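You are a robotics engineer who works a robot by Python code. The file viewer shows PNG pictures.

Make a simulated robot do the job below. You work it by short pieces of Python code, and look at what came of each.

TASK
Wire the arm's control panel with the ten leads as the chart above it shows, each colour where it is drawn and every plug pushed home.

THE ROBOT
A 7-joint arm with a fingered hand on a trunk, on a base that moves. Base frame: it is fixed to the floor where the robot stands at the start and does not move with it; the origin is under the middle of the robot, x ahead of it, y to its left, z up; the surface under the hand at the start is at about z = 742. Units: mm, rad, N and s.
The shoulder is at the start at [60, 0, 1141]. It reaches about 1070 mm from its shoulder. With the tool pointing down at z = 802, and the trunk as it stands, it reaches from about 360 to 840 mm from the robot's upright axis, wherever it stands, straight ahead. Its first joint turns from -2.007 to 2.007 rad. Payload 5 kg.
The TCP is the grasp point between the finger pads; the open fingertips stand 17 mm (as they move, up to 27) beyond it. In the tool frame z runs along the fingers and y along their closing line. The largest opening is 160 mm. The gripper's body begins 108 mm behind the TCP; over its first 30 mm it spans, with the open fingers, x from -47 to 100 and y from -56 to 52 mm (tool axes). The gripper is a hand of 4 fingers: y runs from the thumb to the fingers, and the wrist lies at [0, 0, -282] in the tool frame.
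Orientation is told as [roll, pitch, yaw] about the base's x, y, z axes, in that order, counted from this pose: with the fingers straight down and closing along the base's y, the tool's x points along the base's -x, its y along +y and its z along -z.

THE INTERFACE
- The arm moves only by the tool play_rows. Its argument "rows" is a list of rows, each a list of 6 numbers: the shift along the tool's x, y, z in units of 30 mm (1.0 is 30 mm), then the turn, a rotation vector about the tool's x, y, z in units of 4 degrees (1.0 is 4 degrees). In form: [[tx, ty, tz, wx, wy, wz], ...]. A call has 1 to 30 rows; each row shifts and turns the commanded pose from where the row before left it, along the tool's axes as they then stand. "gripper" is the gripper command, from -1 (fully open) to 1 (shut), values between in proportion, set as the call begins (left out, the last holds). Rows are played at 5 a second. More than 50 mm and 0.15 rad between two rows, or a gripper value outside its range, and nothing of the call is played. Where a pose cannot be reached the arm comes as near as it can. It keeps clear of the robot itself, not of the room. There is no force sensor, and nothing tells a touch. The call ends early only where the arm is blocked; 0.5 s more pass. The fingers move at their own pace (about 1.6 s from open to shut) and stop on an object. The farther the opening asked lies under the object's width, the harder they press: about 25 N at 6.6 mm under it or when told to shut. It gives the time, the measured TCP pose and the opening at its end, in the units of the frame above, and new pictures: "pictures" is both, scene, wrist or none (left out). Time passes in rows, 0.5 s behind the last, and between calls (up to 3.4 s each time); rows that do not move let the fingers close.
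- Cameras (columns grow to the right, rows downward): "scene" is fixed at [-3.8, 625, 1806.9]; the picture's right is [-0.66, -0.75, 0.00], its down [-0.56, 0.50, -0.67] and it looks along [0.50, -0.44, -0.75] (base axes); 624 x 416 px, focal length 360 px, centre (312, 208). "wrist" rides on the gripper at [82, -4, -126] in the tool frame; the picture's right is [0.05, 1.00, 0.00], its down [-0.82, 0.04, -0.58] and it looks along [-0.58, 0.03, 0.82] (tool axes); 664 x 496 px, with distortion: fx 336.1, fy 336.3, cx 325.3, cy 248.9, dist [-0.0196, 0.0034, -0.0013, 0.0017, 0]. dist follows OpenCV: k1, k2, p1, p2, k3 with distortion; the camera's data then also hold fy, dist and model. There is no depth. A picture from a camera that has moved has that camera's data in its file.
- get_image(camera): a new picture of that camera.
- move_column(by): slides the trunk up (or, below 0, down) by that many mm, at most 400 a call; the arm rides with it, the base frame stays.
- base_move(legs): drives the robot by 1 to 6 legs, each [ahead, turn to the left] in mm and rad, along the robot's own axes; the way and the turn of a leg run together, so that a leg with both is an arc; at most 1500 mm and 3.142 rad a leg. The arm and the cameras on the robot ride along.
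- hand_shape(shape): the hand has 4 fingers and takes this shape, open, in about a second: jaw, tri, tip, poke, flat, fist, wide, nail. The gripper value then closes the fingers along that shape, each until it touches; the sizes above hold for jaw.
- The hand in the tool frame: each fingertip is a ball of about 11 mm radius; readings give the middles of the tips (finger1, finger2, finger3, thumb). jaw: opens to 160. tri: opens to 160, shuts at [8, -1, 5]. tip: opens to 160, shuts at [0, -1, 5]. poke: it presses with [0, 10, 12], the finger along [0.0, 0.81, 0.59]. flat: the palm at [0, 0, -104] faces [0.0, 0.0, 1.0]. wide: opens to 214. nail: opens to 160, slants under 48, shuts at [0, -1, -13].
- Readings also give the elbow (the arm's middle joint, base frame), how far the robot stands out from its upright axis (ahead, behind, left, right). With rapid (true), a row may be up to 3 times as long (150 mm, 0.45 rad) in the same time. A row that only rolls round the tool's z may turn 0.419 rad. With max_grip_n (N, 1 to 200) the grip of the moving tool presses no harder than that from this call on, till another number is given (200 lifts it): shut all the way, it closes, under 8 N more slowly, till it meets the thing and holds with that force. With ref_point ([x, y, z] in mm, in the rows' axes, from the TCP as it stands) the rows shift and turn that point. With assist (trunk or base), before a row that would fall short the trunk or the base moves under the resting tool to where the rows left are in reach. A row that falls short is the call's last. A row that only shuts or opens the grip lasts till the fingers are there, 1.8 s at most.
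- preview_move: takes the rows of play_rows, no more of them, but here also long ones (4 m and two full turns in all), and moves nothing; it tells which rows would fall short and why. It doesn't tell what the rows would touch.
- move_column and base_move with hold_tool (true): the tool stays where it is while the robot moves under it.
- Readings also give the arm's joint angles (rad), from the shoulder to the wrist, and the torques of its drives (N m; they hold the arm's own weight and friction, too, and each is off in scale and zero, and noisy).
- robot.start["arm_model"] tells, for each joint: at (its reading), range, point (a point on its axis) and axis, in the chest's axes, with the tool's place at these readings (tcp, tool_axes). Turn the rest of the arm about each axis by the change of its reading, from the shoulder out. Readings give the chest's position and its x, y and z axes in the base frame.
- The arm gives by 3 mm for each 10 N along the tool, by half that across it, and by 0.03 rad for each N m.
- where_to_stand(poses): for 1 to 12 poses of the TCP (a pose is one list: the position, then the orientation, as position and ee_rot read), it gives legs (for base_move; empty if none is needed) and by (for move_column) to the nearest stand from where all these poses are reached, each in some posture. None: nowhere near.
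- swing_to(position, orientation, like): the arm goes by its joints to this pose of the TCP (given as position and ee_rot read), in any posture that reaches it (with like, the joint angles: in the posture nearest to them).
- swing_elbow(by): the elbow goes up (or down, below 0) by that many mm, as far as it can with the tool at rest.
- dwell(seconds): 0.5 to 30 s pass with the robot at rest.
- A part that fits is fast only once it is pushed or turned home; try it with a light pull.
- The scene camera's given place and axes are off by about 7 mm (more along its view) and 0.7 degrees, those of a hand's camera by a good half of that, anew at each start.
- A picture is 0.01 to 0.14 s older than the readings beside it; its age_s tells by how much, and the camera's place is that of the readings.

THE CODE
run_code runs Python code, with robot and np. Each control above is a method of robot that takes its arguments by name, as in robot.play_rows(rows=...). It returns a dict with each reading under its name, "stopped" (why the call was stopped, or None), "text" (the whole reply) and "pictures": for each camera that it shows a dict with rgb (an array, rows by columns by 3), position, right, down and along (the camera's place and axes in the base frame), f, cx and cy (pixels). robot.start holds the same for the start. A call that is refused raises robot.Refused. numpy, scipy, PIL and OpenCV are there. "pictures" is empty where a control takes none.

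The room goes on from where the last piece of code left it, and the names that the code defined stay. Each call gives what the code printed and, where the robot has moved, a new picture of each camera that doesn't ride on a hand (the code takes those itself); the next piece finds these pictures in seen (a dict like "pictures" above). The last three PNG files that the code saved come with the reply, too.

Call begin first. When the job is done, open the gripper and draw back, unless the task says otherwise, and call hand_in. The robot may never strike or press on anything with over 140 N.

Request:
begin()

```text
The code runs in /workdir/runs/start0.
clock: 0.0
position: [533.3, -112.7, 1300.1]
ee_rot: [0.0, 0.001, 0.0]
opening: 159.9
shape: jaw
fingertips: [[29.8, 89.6, 7.3], [0.3, 89.8, 7.2], [-29.5, 90.5, 7.2], [0.4, -91.7, 4.1]]
joint angles: [0.099, 0.15, -0.157, 1.36, -0.639, 2.0, -2.485]
joint torques: [-1.36, -18.83, 0.64, -9.89, 0.07, 0.2, 0.1]
elbow: [152.5, -16.3, 1518.6]
trunk travel left (down, up): [-750.0, 240.0]
robot x, y, heading: [-1.8, -1.9, -0.003]
stands out: [600.0, 302.0, 345.0, 345.0]
chest position: [0.9, -0.0, 1141.6]
chest axes: [[1.0, 0.0, 0.0], [0.0, 1.0, 0.0], [0.0, 0.0, 1.0]]
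at 0 s; pictures: scene
```

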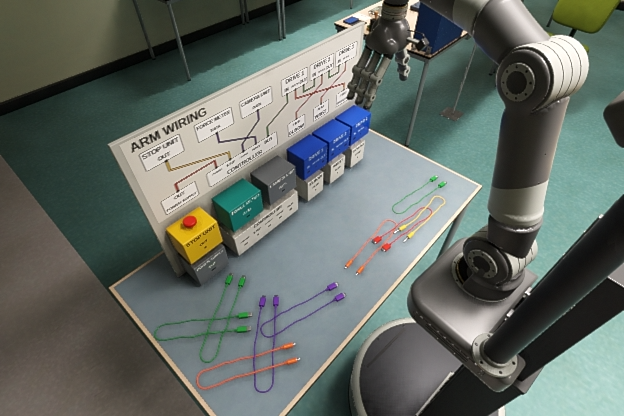

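```python
from PIL import Image
import cv2, json
print({k:v for k,v in robot.start.items() if k not in('pictures','text')})
r=robot.get_image(camera='wrist')
p=r['pictures']['wrist']; print({k:v for k,v in p.items() if k!='rgb'})
Image.fromarray(p['rgb']).save('w.png')
s=robot.start['pictures']['scene']; print({k:v for k,v in s.items() if k!='rgb'})
Image.fromarray(s['rgb']).resize((1872,1248),Image.LANCZOS).save('s.png')
```

```text
{'stopped': None, 'clock': 0.0, 'position': [533.3, -112.7, 1300.1], 'ee_rot': [0.0, 0.001, 0.0], 'opening': 159.9, 'shape': 'jaw', 'fingertips': [[29.8, 89.6, 7.3], [0.3, 89.8, 7.2], [-29.5, 90.5, 7.2], [0.4, -91.7, 4.1]], 'joint angles': [0.099, 0.15, -0.157, 1.36, -0.639, 2.0, -2.485], 'joint torques': [-1.36, -18.83, 0.64, -9.89, 0.07, 0.2, 0.1], 'elbow': [152.5, -16.3, 1518.6], 'trunk travel left (down, up)': [-750.0, 240.0], 'robot x, y, heading': [-1.8, -1.9, -0.003], 'stands out': [600.0, 302.0, 345.0, 345.0], 'chest position': [0.9, -0.0, 1141.6], 'chest axes': [[1.0, 0.0, 0.0], [0.0, 1.0, 0.0], [0.0, 0.0, 1.0]], 'arm_model': {'at': [0.09879, 0.1501, -0.1576, 1.36031, -0.63827, 2.00015, -2.48552], 'range': [[-1.95477, 1.95477], [-0.31416, 2.70526], [-2.56563, 2.56563], [0.03491, 2.56563], [-2.86234, 2.86234], [-2.86234, 2.86234], [-3.00197, 3.00197]], 'point': [[60.0, 0.0, -99.9], [60.0, 0.0, 0.1], [77.2, -1.8, 114.8], [155.3, -15.7, 376.8], [274.8, -45.7, 424.0], [533.1, -112.5, 440.7], [533.1, -112.4, 370.7]], 'axis': [[0.0, 0.0, -1.0], [0.0986, 0.9951, 0.0], [0.1488, -0.0148, 0.9888], [0.2517, 0.9675, -0.0234], [0.9663, -0.2499, 0.0622], [0.6864, 0.5281, -0.5], [0.0002, 0.0001, -1.0]], 'slides': [False, False, False, False, False, False, False], 'tcp': [533.1, -112.4, 158.9], 'tool_axes': [[-1.0, 0.0002, -0.0002], [0.0002, 1.0,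 0.0001], [0.0002, 0.0001, -1.0]]}}
{'position': array([ 451.3, -116.6, 1424. ]), 'right': array([-5.260e-02,  9.986e-01,  7.000e-04]), 'down': array([0.8154, 0.0425, 0.5774]), 'along': array([ 0.5765,  0.0309, -0.8165]), 'f': 336.1, 'cx': 325.3, 'cy': 248.9, 'fy': 336.3, 'dist': array([-0.0196,  0.0034, -0.0013,  0.0017,  0.    ]), 'model': 'radial', 'age_s': 0.031}
{'position': array([  -3.8,  625. , 1806.9]), 'right': array([-0.6645, -0.7473,  0.    ]), 'down': array([-0.5572,  0.4955, -0.6664]), 'along': array([ 0.498 , -0.4428, -0.7456]), 'f': 360.3, 'cx': 312.0, 'cy': 208.0, 'age_s': 0.036}
at 0 s; pictures: w.png, s.png
```

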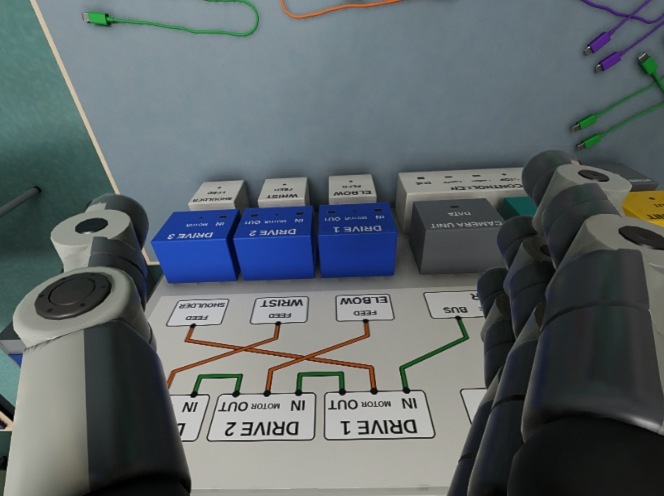

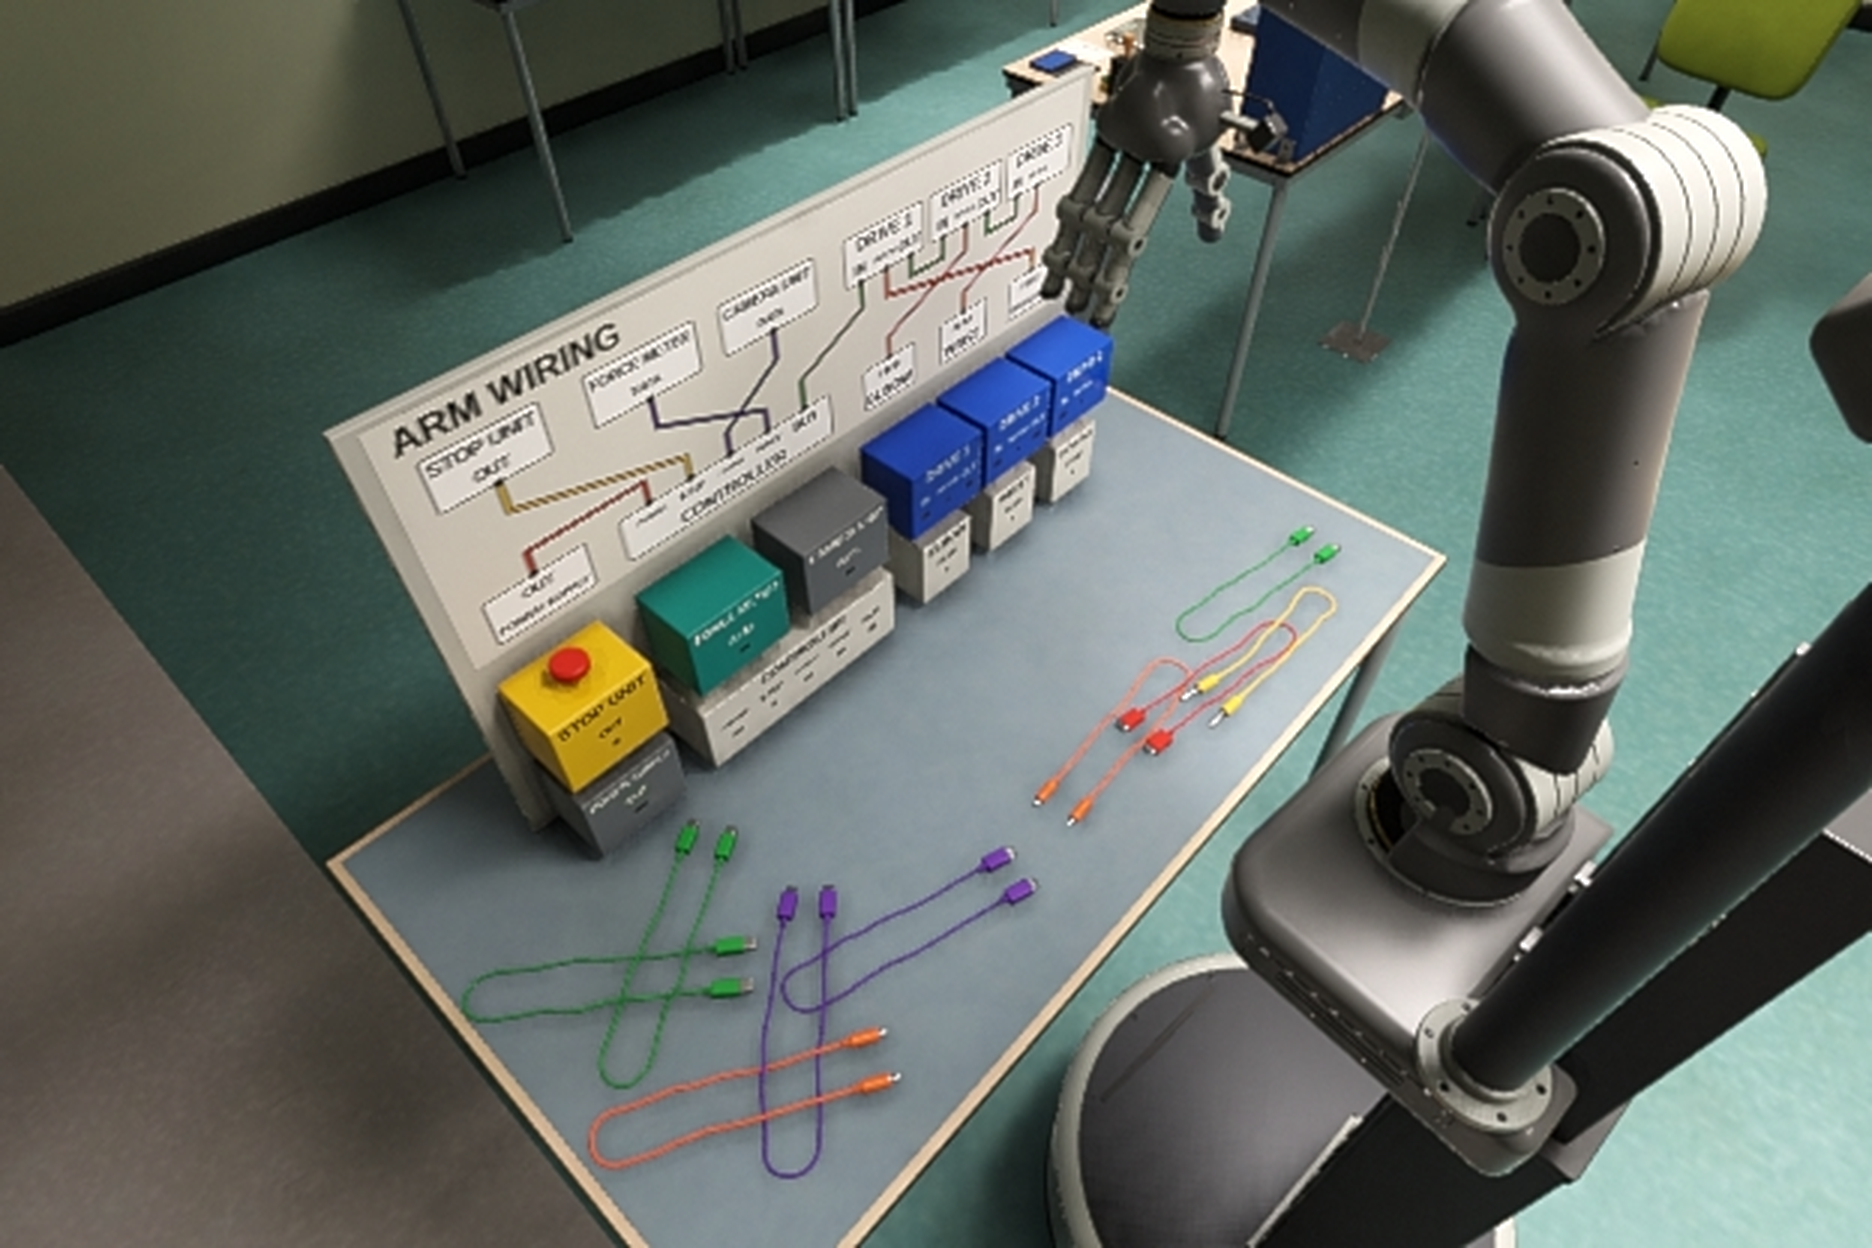

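```python
from scipy.spatial.transform import Rotation as Rot
np.set_printoptions(precision=2,suppress=True,linewidth=150)
R0=np.diag([-1.,1,-1])
def R_of(e): return Rot.from_euler('xyz',e).as_matrix()@R0
def e_of(R): return Rot.from_matrix(R@R0.T).as_euler('xyz')
def ray(p,u,v):
    if 'dist' in p:
        K=np.array([[p['f'],0,p['cx']],[0,p['fy'],p['cy']],[0,0,1]])
        x,y=cv2.undistortPoints(np.array([[[u,v]]],float),K,np.array(p['dist']))[0,0]
    else: x,y=(u-p['cx'])/p['f'],(v-p['cy'])/p['f']
    d=x*np.array(p['right'])+y*np.array(p['down'])+np.array(p['along'])
    return np.array(p['position'],float),d/np.linalg.norm(d)
def onz(p,u,v,z=742):
    o,d=ray(p,u,v); return o+d*(z-o[2])/d[2]
def onx(p,u,v,x):
    o,d=ray(p,u,v); return o+d*(x-o[0])/d[0]
S0=robot.start['pictures']['scene']
for n,(u,v) in dict(tabL=(328,862),tabR=(1445,556),ps_R=(683,790),ps_L=(600,857),ctlL=(717,768),ctlR=(893,628),elbowL=(925,603),shR=(1090,478),boardL=(535,830),g1=(687,840),g2=(735,945),p1=(788,905),p2=(997,860),o1=(865,1040),o2=(1047,790),r=(1130,718),y=(1207,685),g3=(1300,537)).items():
    print(n,onz(S0,u/3,v/3))
import os; print(os.getcwd(), os.listdir('.'))
print([m for m in dir(robot) if not m.startswith('_')])
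```

```text
tabL [890.16 728.41 742.  ]
tabR [ 329.34 -624.83  742.  ]
ps_R [709.48 384.14 742.  ]
ps_L [696.09 500.83 742.  ]
ctlL [708.88 337.35 742.  ]
ctlR [739.82  39.59 742.  ]
elbowL [745.6  -21.54 742.  ]
shR [ 773.59 -375.92  742.  ]
boardL [775.2 538.2 742. ]
g1 [650.25 417.02 742.  ]
g2 [510.98 448.16 742.  ]
p1 [510.93 379.69 742.  ]
p2 [401.13 174.72 742.  ]
o1 [343.92 409.26 742.  ]
o2 [428.45  68.09 742.  ]
r [433.9  -82.46 742.  ]
y [ 404.04 -193.79  742.  ]
g3 [ 487.24 -505.12  742.  ]
/workdir/runs/start0 ['now.json', '.link', '.new', '.mark', 's.png', 'w.png', '.shown', 'printed.txt', 'pics']
['Refused', 'start']
at 0 s; pictures: none, as the robot has not moved
```

```python
ST=dict(last=robot.start)
def upd(r):
    if 'position' in r and r['position'] is not None: ST['last']=r
    return r
def cur():
    r=ST['last']; return np.array(r['position'],float),R_of(r['ee_rot'])
def mkrows(p0,Ra,p1,Rb,step=30,astep=0.1,nmin=1):
    rv=Rot.from_matrix(Ra.T@Rb).as_rotvec()
    n=int(max(nmin,np.ceil(np.linalg.norm(p1-p0)/step-1e-6),np.ceil(np.linalg.norm(rv)/astep-1e-6)))
    rows=[];R=Ra.copy();dp=(p1-p0)/n;dR=Rot.from_rotvec(rv/n).as_matrix()
    for i in range(n):
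        rows.append([float(x) for x in list(R.T@dp/30)+list(rv/n/np.radians(4))]); R=R@dR
    return rows
def play(rows,**kw):
    r=None
    for i in range(0,len(rows),30):
        r=upd(robot.play_rows(rows=rows[i:i+30],**kw))
        if r['stopped']: print('STOPPED',r['stopped']); break
    return r
def goto(p,R=None,step=35,astep=0.11,**kw):
    p0,Ra=cur(); p=np.array(p,float)
    if R is None: R=Ra
    r=play(mkrows(p0,Ra,p,R,step,astep),**kw)
    q,Rq=cur()
    print('at',q,'err',q-p,'aerr',np.degrees(Rot.from_matrix(Rq@R.T).as_rotvec()))
    return r
def prev(p,R):
    p0,Ra=cur(); return robot.preview_move(rows=mkrows(p0,Ra,np.array(p,float),R,200,0.5))['text']
PICS={}
def snap(name,cam='wrist',scale=2,rot=False,save=True):
    r=robot.get_image(camera=cam); p=r['pictures'][cam]; p=dict(p); p['tcp']=cur(); p['tips']=ST['last'].get('fingertips'); PICS[name]=p
    if save:
        im=Image.fromarray(p['rgb'])
        if rot: im=im.rotate(180)
        im.resize((int(im.width*scale),int(im.height*scale)),Image.LANCZOS).save(name+'.png')
    return p
def Rt(pitch,yaw,roll=0): return R_of(np.radians([roll,-pitch,yaw]))  # pitch>0: fingers lean ahead
print(prev([500,-112,1100],Rt(30,5)))
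```

```text
every row is in reach
fingertips at the last pose, as now bent (base frame): [[470.0, -24.0, 1079.0], [496.0, -22.0, 1094.0], [522.0, -19.0, 1109.0], [510.0, -203.0, 1096.0]]
at 0 s; pictures: scene
```

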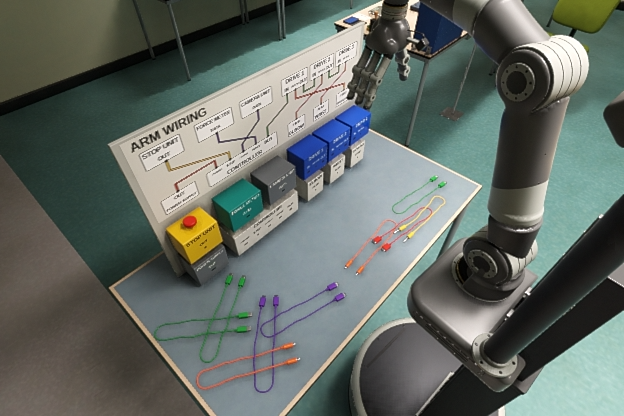

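```python
goto([560,-150,1100],Rt(40,5))
snap('a1',rot=True)
print(ST['last']['text'])
```

```text
at [ 560.5 -149.4 1100.3] err [0.5 0.6 0.3] aerr [-0.02 -0.28 -0.11]
clock: 2.0
position: [560.5, -149.4, 1100.3]
ee_rot: [-0.001, -0.703, 0.086]
opening: 159.9
shape: jaw
fingertips: [[29.1, 89.6, 6.1], [0.0, 89.8, 5.9], [-29.4, 90.0, 6.2], [0.4, -91.7, 4.1]]
joint angles: [0.133, -0.037, -0.339, 2.274, 0.771, 0.506, -3.002]
joint torques: [-0.97, -13.59, 1.16, -9.44, 0.63, -0.04, 0.17]
elbow: [82.1, -17.0, 1529.0]
joints allow a turn about the tool's z of: [5.934, 0.0]
trunk travel left (down, up): [-750.0, 240.0]
robot x, y, heading: [-1.8, -1.9, -0.003]
stands out: [596.0, 302.0, 345.0, 345.0]
chest position: [0.7, 0.2, 1141.7]
chest axes: [[1.0, 0.0, 0.0002], [0.0, 1.0, -0.0002], [-0.0002, 0.0002, 1.0]]
at 2 s; pictures: scene, a1.png
```

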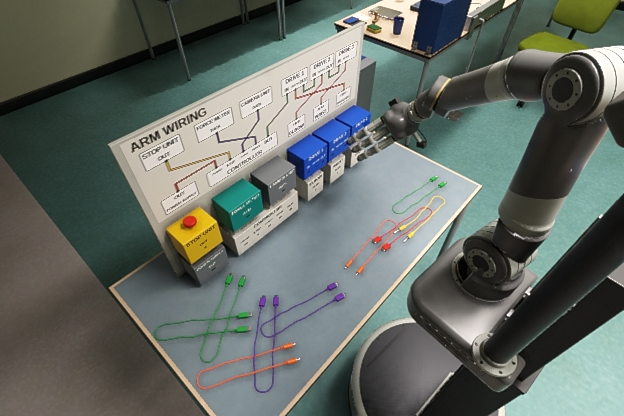

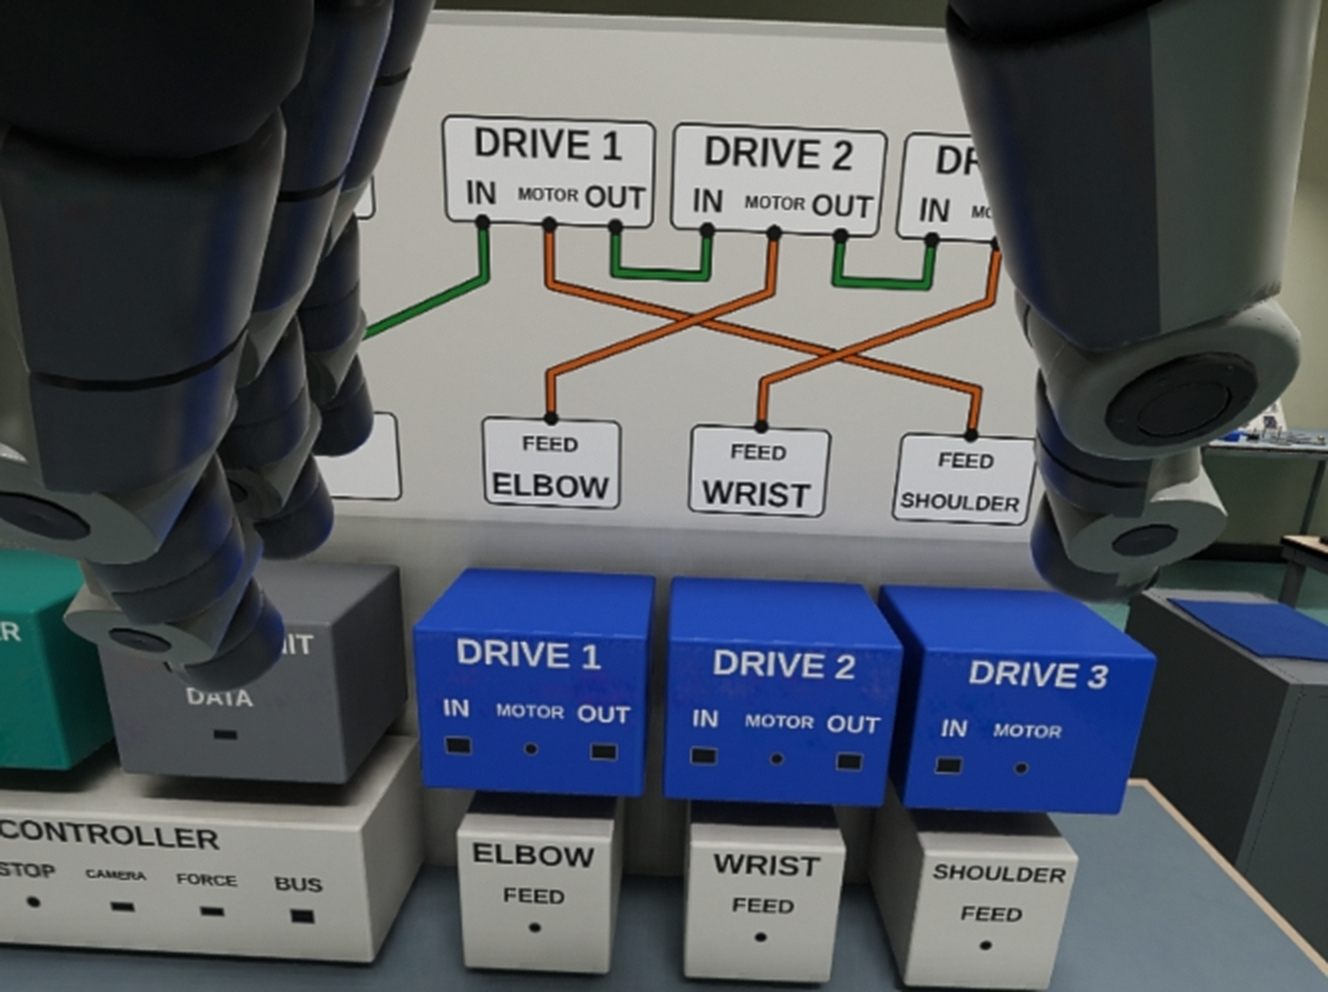

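```python
print(prev([540,100,1100],Rt(40,5)))
print(prev([520,330,1100],Rt(40,5)))
print(prev([520,330,1100],Rt(40,25)))
```

```text
every row is in reach
fingertips at the last pose, as now bent (base frame): [[512.0, 188.0, 1076.0], [535.0, 190.0, 1095.0], [558.0, 192.0, 1114.0], [550.0, 8.0, 1097.0]]
every row is in reach
fingertips at the last pose, as now bent (base frame): [[491.0, 418.0, 1076.0], [514.0, 420.0, 1095.0], [537.0, 422.0, 1114.0], [529.0, 238.0, 1097.0]]
every row is in reach
fingertips at the last pose, as now bent (base frame): [[463.0, 403.0, 1076.0], [484.0, 413.0, 1095.0], [505.0, 423.0, 1114.0], [560.0, 248.0, 1097.0]]
at 2 s; pictures: scene
```

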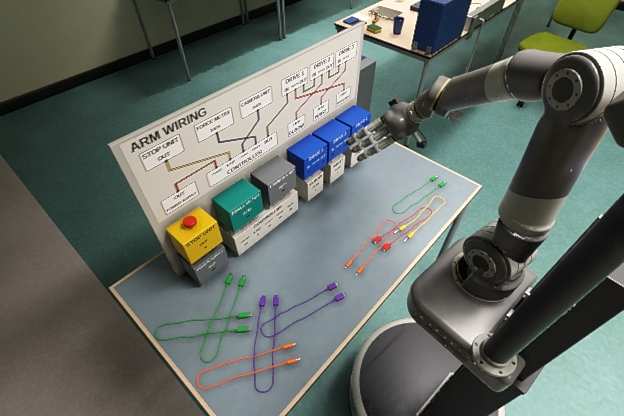

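```python
goto([540,100,1100],Rt(40,5)); snap('a2',rot=True); print(ST['last']['joint angles'])
goto([520,330,1100],Rt(40,5)); snap('a3',rot=True); print(ST['last']['joint angles'])
```

```text
at [ 540.8  101.2 1101.9] err [0.8 1.2 1.9] aerr [-0.02  0.18  0.21]
[0.422, -0.199, 0.637, 2.396, 0.024, 0.248, -1.553]
at [ 520.4  330.8 1097.2] err [ 0.4  0.8 -2.8] aerr [-0.23  0.1  -0.03]
[1.189, -0.305, 1.895, 2.103, -0.499, 0.483, -0.67]
at 6 s; pictures: scene, a2.png, a3.png
```

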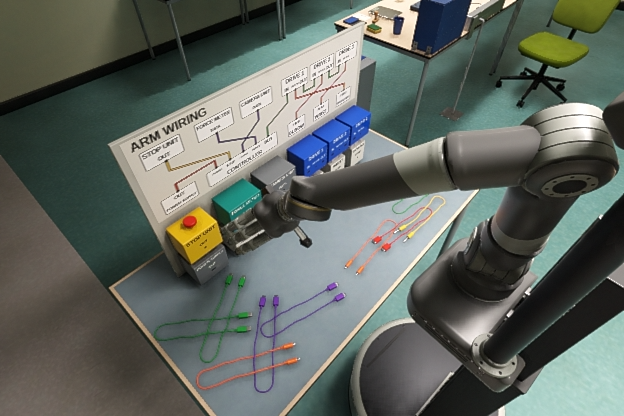

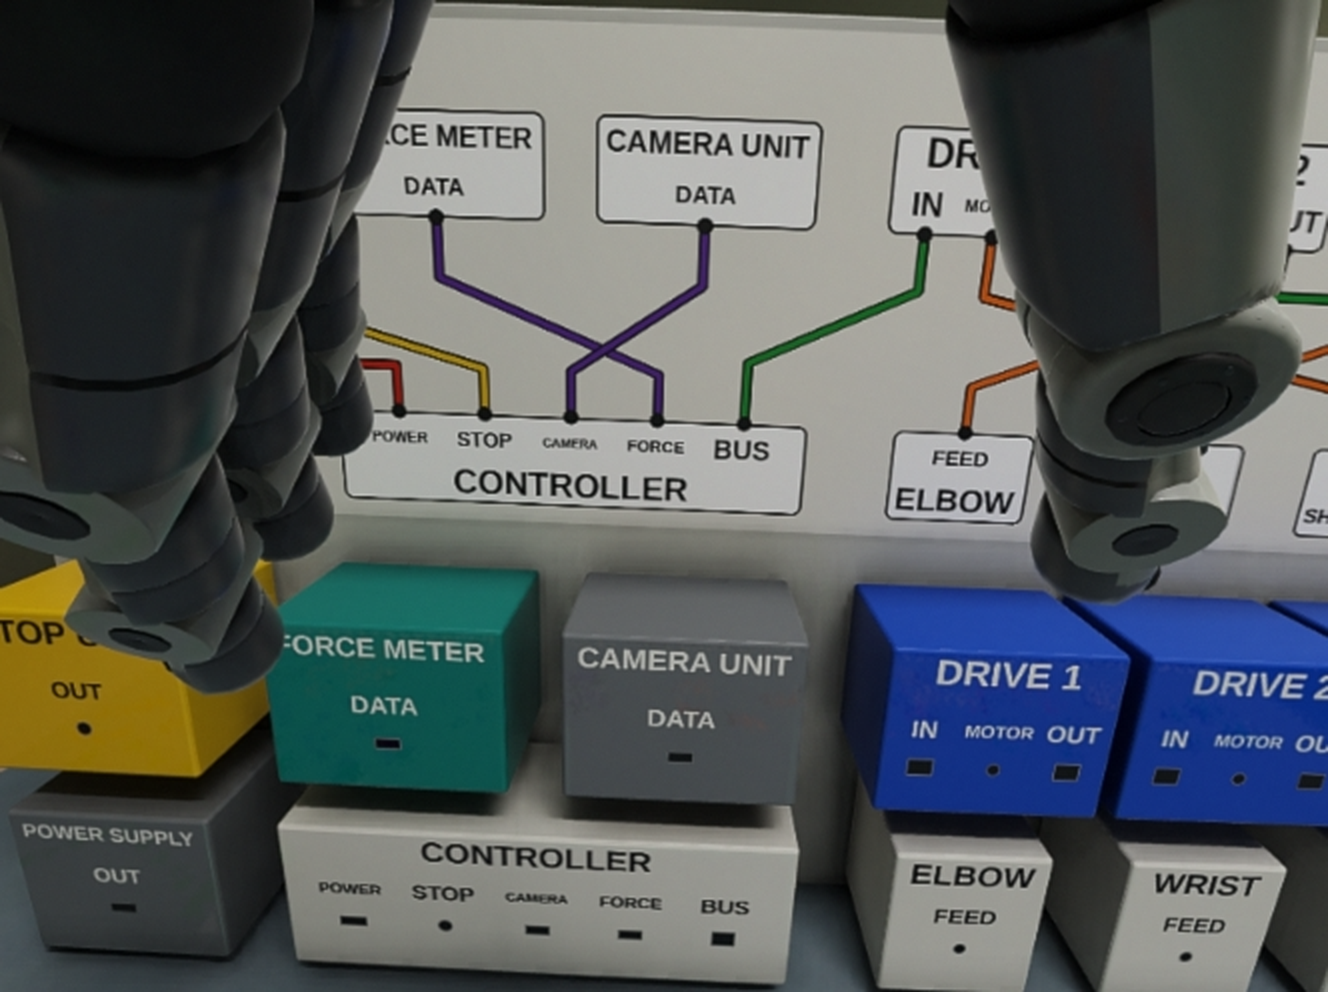

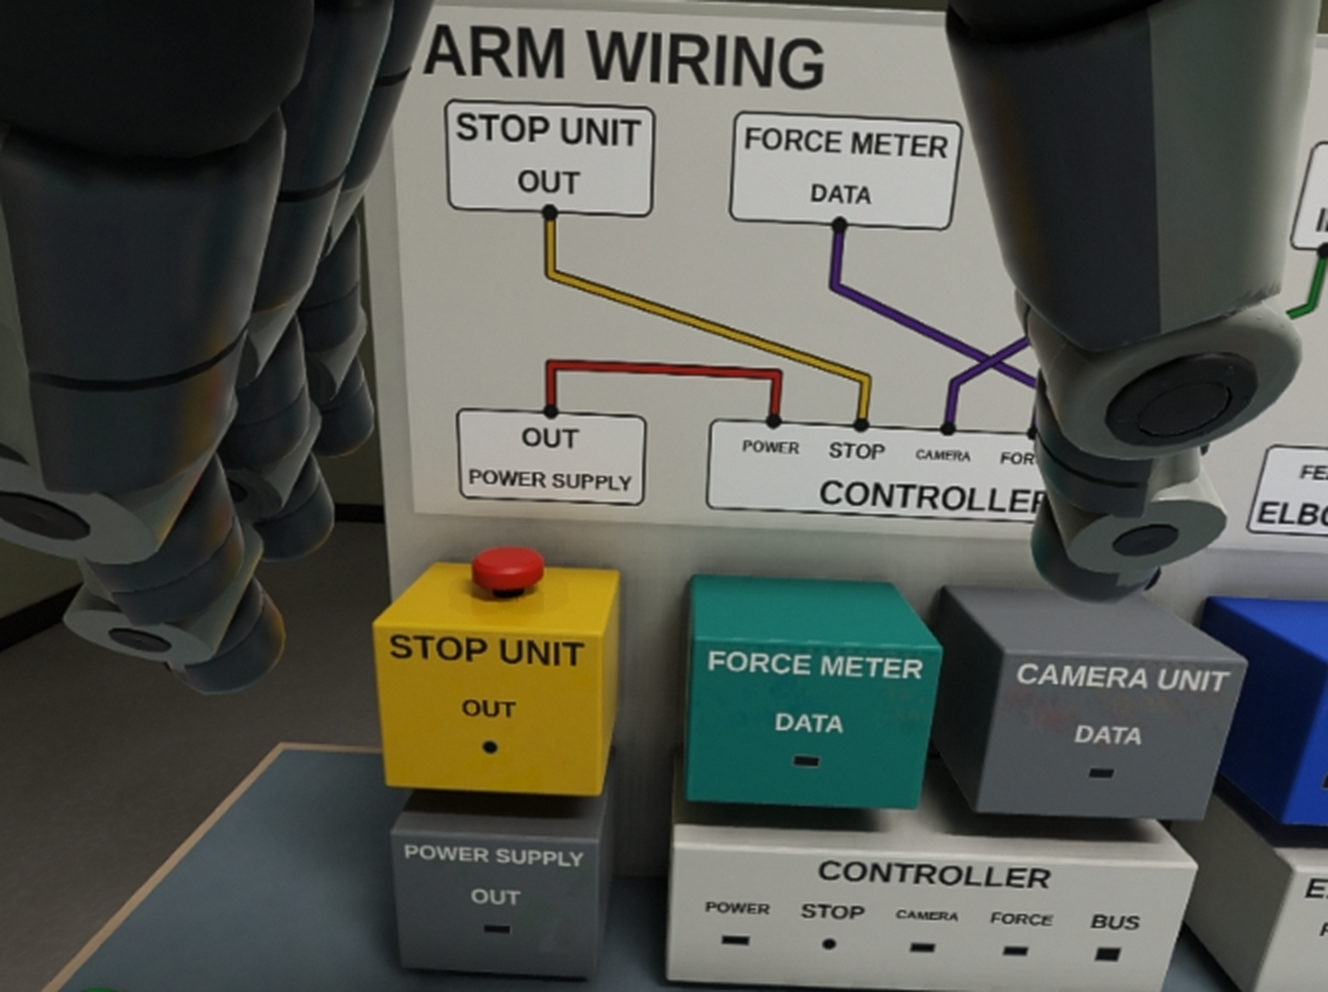

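```python
def unrot(u,v,s=2): return 663-((u+0.5)/s-0.5),495-((v+0.5)/s-0.5)
obs0={'a1':dict(cam_d=(225,734),c_stop=(33,902),c_cam=(122,907),c_force=(212,911),c_bus=(302,916),d1in=(458,745),d1m=(531,748),d1out=(604,752),d2in=(704,756),d2m=(777,759),d2out=(849,762),d3in=(948,765),d3m=(1021,768),elbow=(535,927),wrist=(760,937),shoulder=(986,945)),
'a2':dict(stop=(84,728),ps=(124,908),force_d=(388,744),cam_d=(680,757),c_pow=(353,920),c_stop=(445,925),c_cam=(537,930),c_force=(630,935),c_bus=(723,939),d1in=(919,767),d1m=(993,770),d1out=(1066,773),d2in=(1166,776),d2m=(1239,779),elbow=(959,948),wrist=(1186,957)),
'a3':dict(stop=(490,747),ps=(497,929),force_d=(806,761),cam_d=(1101,773),c_pow=(735,940),c_stop=(829,944),c_cam=(922,947),c_force=(1015,951),c_bus=(1108,954))}
def tri(rays):
    A=np.zeros((3,3));b=np.zeros(3)
    for o,d in rays:
        M=np.eye(3)-np.outer(d,d);A+=M;b+=M@o
    X=np.linalg.solve(A,b)
    return X,[np.linalg.norm(np.cross(X-o,d)) for o,d in rays]
names=['stop','ps','force_d','cam_d','c_pow','c_stop','c_cam','c_force','c_bus','d1in','d1m','d1out','d2in','d2m','d2out','d3in','d3m','elbow','wrist','shoulder']
for n in names:
    rs=[ray(PICS[k],*unrot(*obs0[k][n])) for k in obs0 if n in obs0[k]]
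    if len(rs)>1:
        X,e=tri(rs);print(n,X,np.array(e))
for k in ['a1','a2','a3']:
    p=PICS[k];t,R=p['tcp'];print(R.T@(p['position']-t),R.T@p['right'],R.T@p['along'])
```

```text
stop [675.7  441.75 913.49] [0.46 0.46]
ps [676.19 442.55 789.57] [1.06 1.06]
force_d [696.4  273.91 910.73] [0.63 0.63]
cam_d [711.4  115.12 911.62] [0.87 1.52 1.01]
c_pow [692.02 304.28 788.33] [0.78 0.78]
c_stop [695.6  249.25 789.89] [1.27 1.22 1.42]
c_cam [701.94 194.9  789.15] [1.39 1.34 1.69]
c_force [708.15 140.17 788.52] [1.11 1.6  1.54]
c_bus [714.06  85.32 788.37] [1.22 1.57 1.62]
d1in [723.08 -15.11 912.5 ] [0.03 0.03]
d1m [727.59 -55.13 912.25] [0.04 0.04]
d1out [732.36 -95.04 911.42] [0.13 0.13]
d2in [ 738.56 -149.8   911.29] [0.29 0.29]
d2m [ 742.74 -189.82  911.12] [0.24 0.24]
elbow [727.23 -54.84 789.4 ] [0.37 0.37]
wrist [ 740.97 -188.73  789.26] [0.31 0.31]
[  81.51   -4.97 -126.62] [ 0.05  1.   -0.  ] [-0.57  0.03  0.82]
[  84.4    -5.55 -125.05] [0.05 1.   0.  ] [-0.58  0.03  0.82]
[  82.26   -5.31 -124.08] [0.05 1.   0.  ] [-0.58  0.03  0.82]
at 6 s; pictures: none, as the robot has not moved
```

```python
r=robot.get_image(camera='wrist'); print(r['text']); print(r.keys())
def shape(s): return upd(robot.hand_shape(shape=s))
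def grip(g,n=1,**kw):
    return play([[0,0,0,0,0,0]]*n,gripper=float(g),**kw)
for s in ['nail','tip']:
    r=shape(s); print(s,r['opening'],r['fingertips'])
    for g in [0,0.4,0.6,0.8,1]:
        r=grip(g); print(g,r['opening'],r['fingertips'])
        if g==0.8: snap('h_'+s,rot=True,scale=1.5)
    if s=='nail': 
        grip(0.8); p=robot.get_image(camera='scene')['pictures']['scene']; Image.fromarray(p['rgb'][130:330,180:400]).resize((1100,1000),Image.LANCZOS).save('sn.png')
```

```text
taken
dict_keys(['stopped', 'text', 'taken', 'pictures'])
nail 159.9 [[30.3, 122.4, -12.0], [0.0, 89.8, 5.9], [-29.6, 122.2, -12.5], [-0.4, -92.9, 4.0]]
0 80.6 [[29.9, 125.1, -14.6], [0.2, 50.0, 5.5], [-29.8, 125.1, -14.2], [0.1, -54.1, 4.4]]
0.4 48.4 [[30.2, 124.6, -15.4], [0.2, 34.5, -12.0], [-30.0, 124.1, -14.6], [0.0, -36.9, -13.1]]
0.6 30.3 [[29.9, 120.4, -11.3], [0.2, 26.4, -12.3], [-29.0, 120.5, -10.6], [0.1, -29.2, -13.7]]
0.8 15.2 [[30.0, 123.4, -12.9], [0.3, 15.3, -13.0], [-29.3, 122.6, -13.1], [-1.0, -19.4, -15.0]]
1 0.0 [[30.4, 118.7, -10.1], [-0.2, 5.6, -13.1], [-29.9, 119.0, -9.9], [-0.3, -10.7, -15.0]]
tip 158.6 [[30.1, 124.8, -15.3], [0.0, 87.7, 7.3], [-30.7, 124.7, -15.4], [0.7, -88.3, 5.4]]
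0 80.5 [[30.6, 117.6, -8.9], [-0.4, 50.1, 5.9], [-29.5, 118.3, -8.9], [0.3, -54.3, 3.6]]
0.4 47.0 [[29.8, 124.1, -15.2], [-0.3, 33.4, 6.7], [-30.1, 123.7, -14.9], [0.2, -35.7, 3.6]]
0.6 29.1 [[29.9, 123.2, -13.0], [0.6, 24.8, 6.0], [-29.9, 122.8, -13.5], [0.4, -27.9, 3.5]]
0.8 16.3 [[30.3, 116.9, -7.8], [-0.3, 17.2, 4.1], [-30.1, 116.5, -8.0], [0.6, -19.7, 3.0]]
1 0.1 [[30.0, 117.2, -8.7], [0.5, 6.4, 5.7], [-30.5, 118.0, -9.0], [-0.3, -10.0, 2.4]]
at 24 s; pictures: scene, h_nail.png, sn.png, h_tip.png
```

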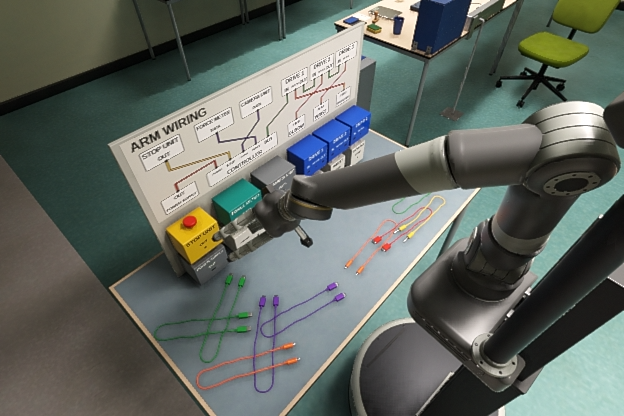

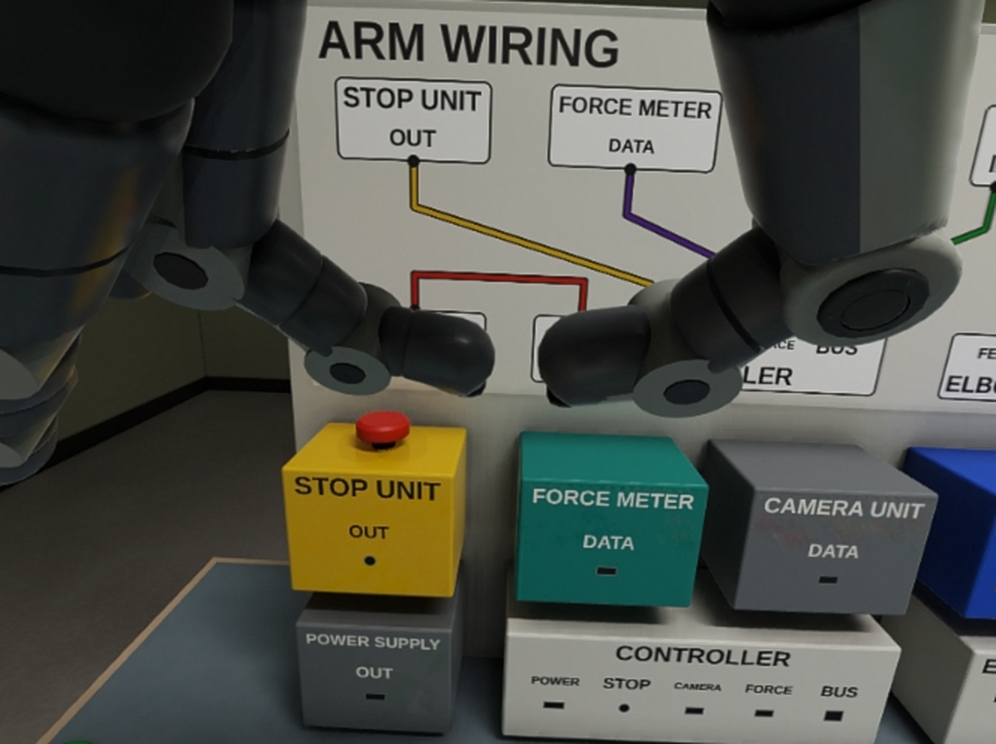

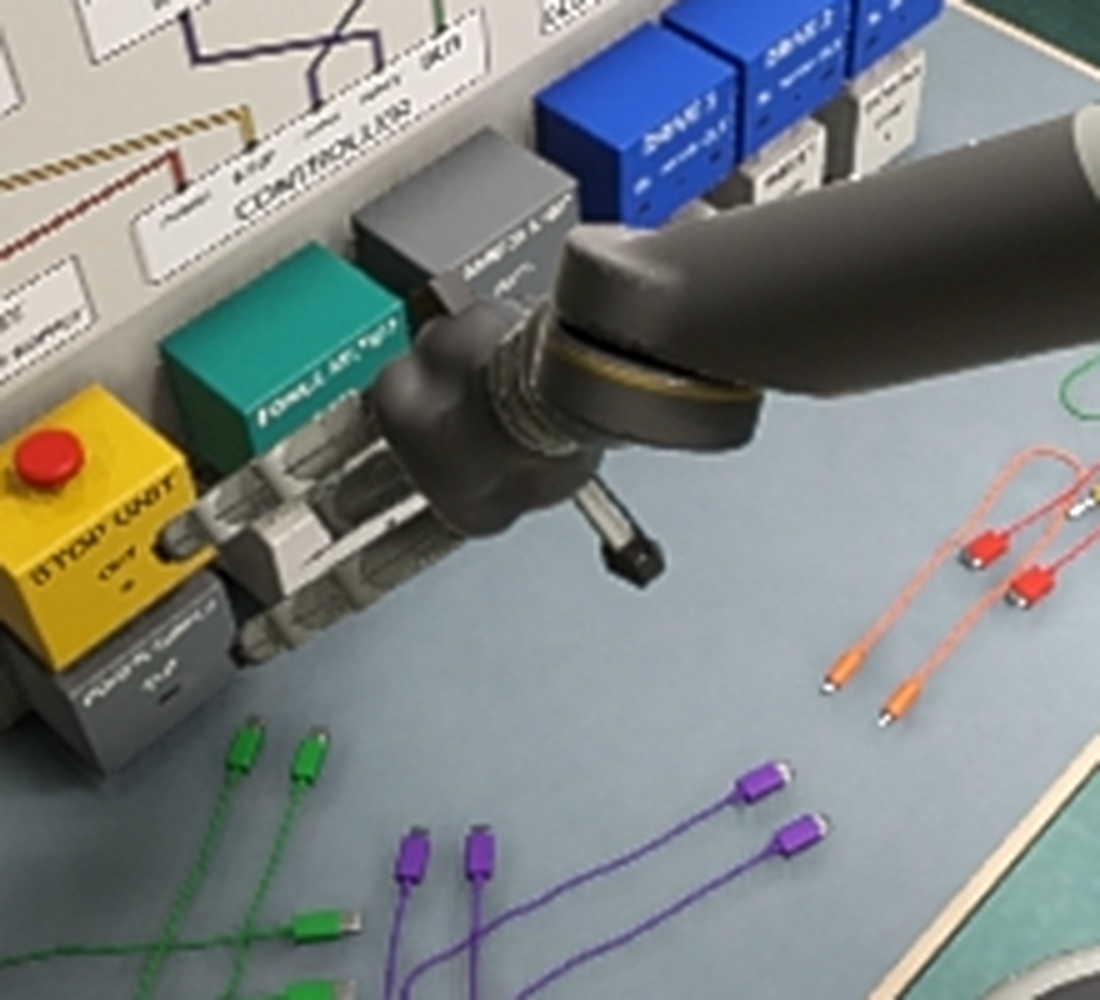

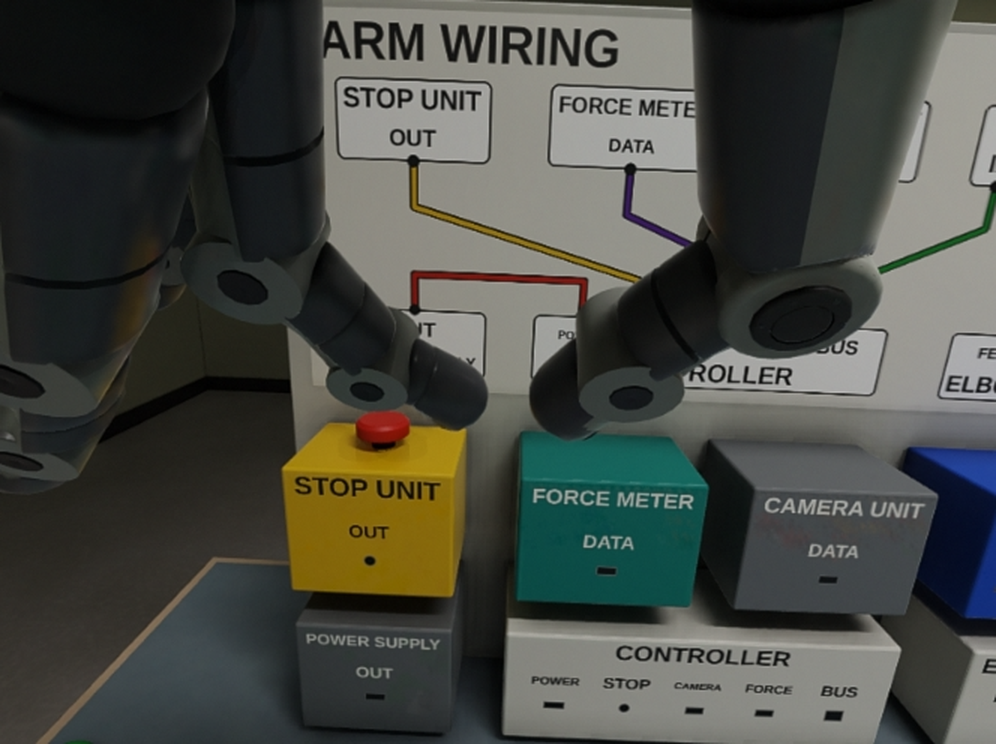

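```python
for s in ['tri','jaw']:
    r=shape(s); print(s,r['opening'],r['fingertips'])
    for g in [0.6,0.8]:
        r=grip(g); print(g,r['opening'],r['fingertips'])
        if g==0.8: snap('h_'+s,rot=True,scale=1.5)
shape('tip'); grip(-1)
goto([480,380,1000],Rt(-20,6)); snap('b1',rot=True); print(ST['last']['joint angles'])
```

```text
tri 159.4 [[30.1, 91.9, 6.1], [0.4, 83.5, 7.9], [-28.8, 125.2, -15.2], [0.3, -84.5, 7.7]]
0.6 31.5 [[30.3, 25.4, 6.1], [-0.1, 24.9, 5.2], [-30.7, 122.0, -12.4], [-0.8, -28.2, 4.2]]
0.8 15.6 [[30.2, 16.9, 5.5], [0.1, 15.5, 5.4], [-30.0, 123.1, -13.4], [-0.4, -17.2, 3.4]]
jaw 159.5 [[29.9, 86.2, 7.8], [-0.6, 86.3, 7.6], [-30.1, 91.2, 8.3], [0.4, -88.5, 5.1]]
0.6 31.2 [[29.6, 25.9, 6.9], [-0.5, 26.1, 7.2], [-30.6, 26.5, 7.1], [0.2, -27.9, 3.9]]
0.8 15.5 [[30.2, 18.1, 5.7], [-0.1, 17.3, 7.8], [-30.0, 17.9, 5.7], [0.5, -19.5, 4.1]]
at [ 503.1  347.2 1061.1] err [ 23.1 -32.8  61.1] aerr [  3.57 -36.79  -0.53]
[1.887, -0.312, 2.555, 1.857, -0.243, 0.909, -1.192]
at 37 s; pictures: scene, h_tri.png, h_jaw.png, b1.png
```

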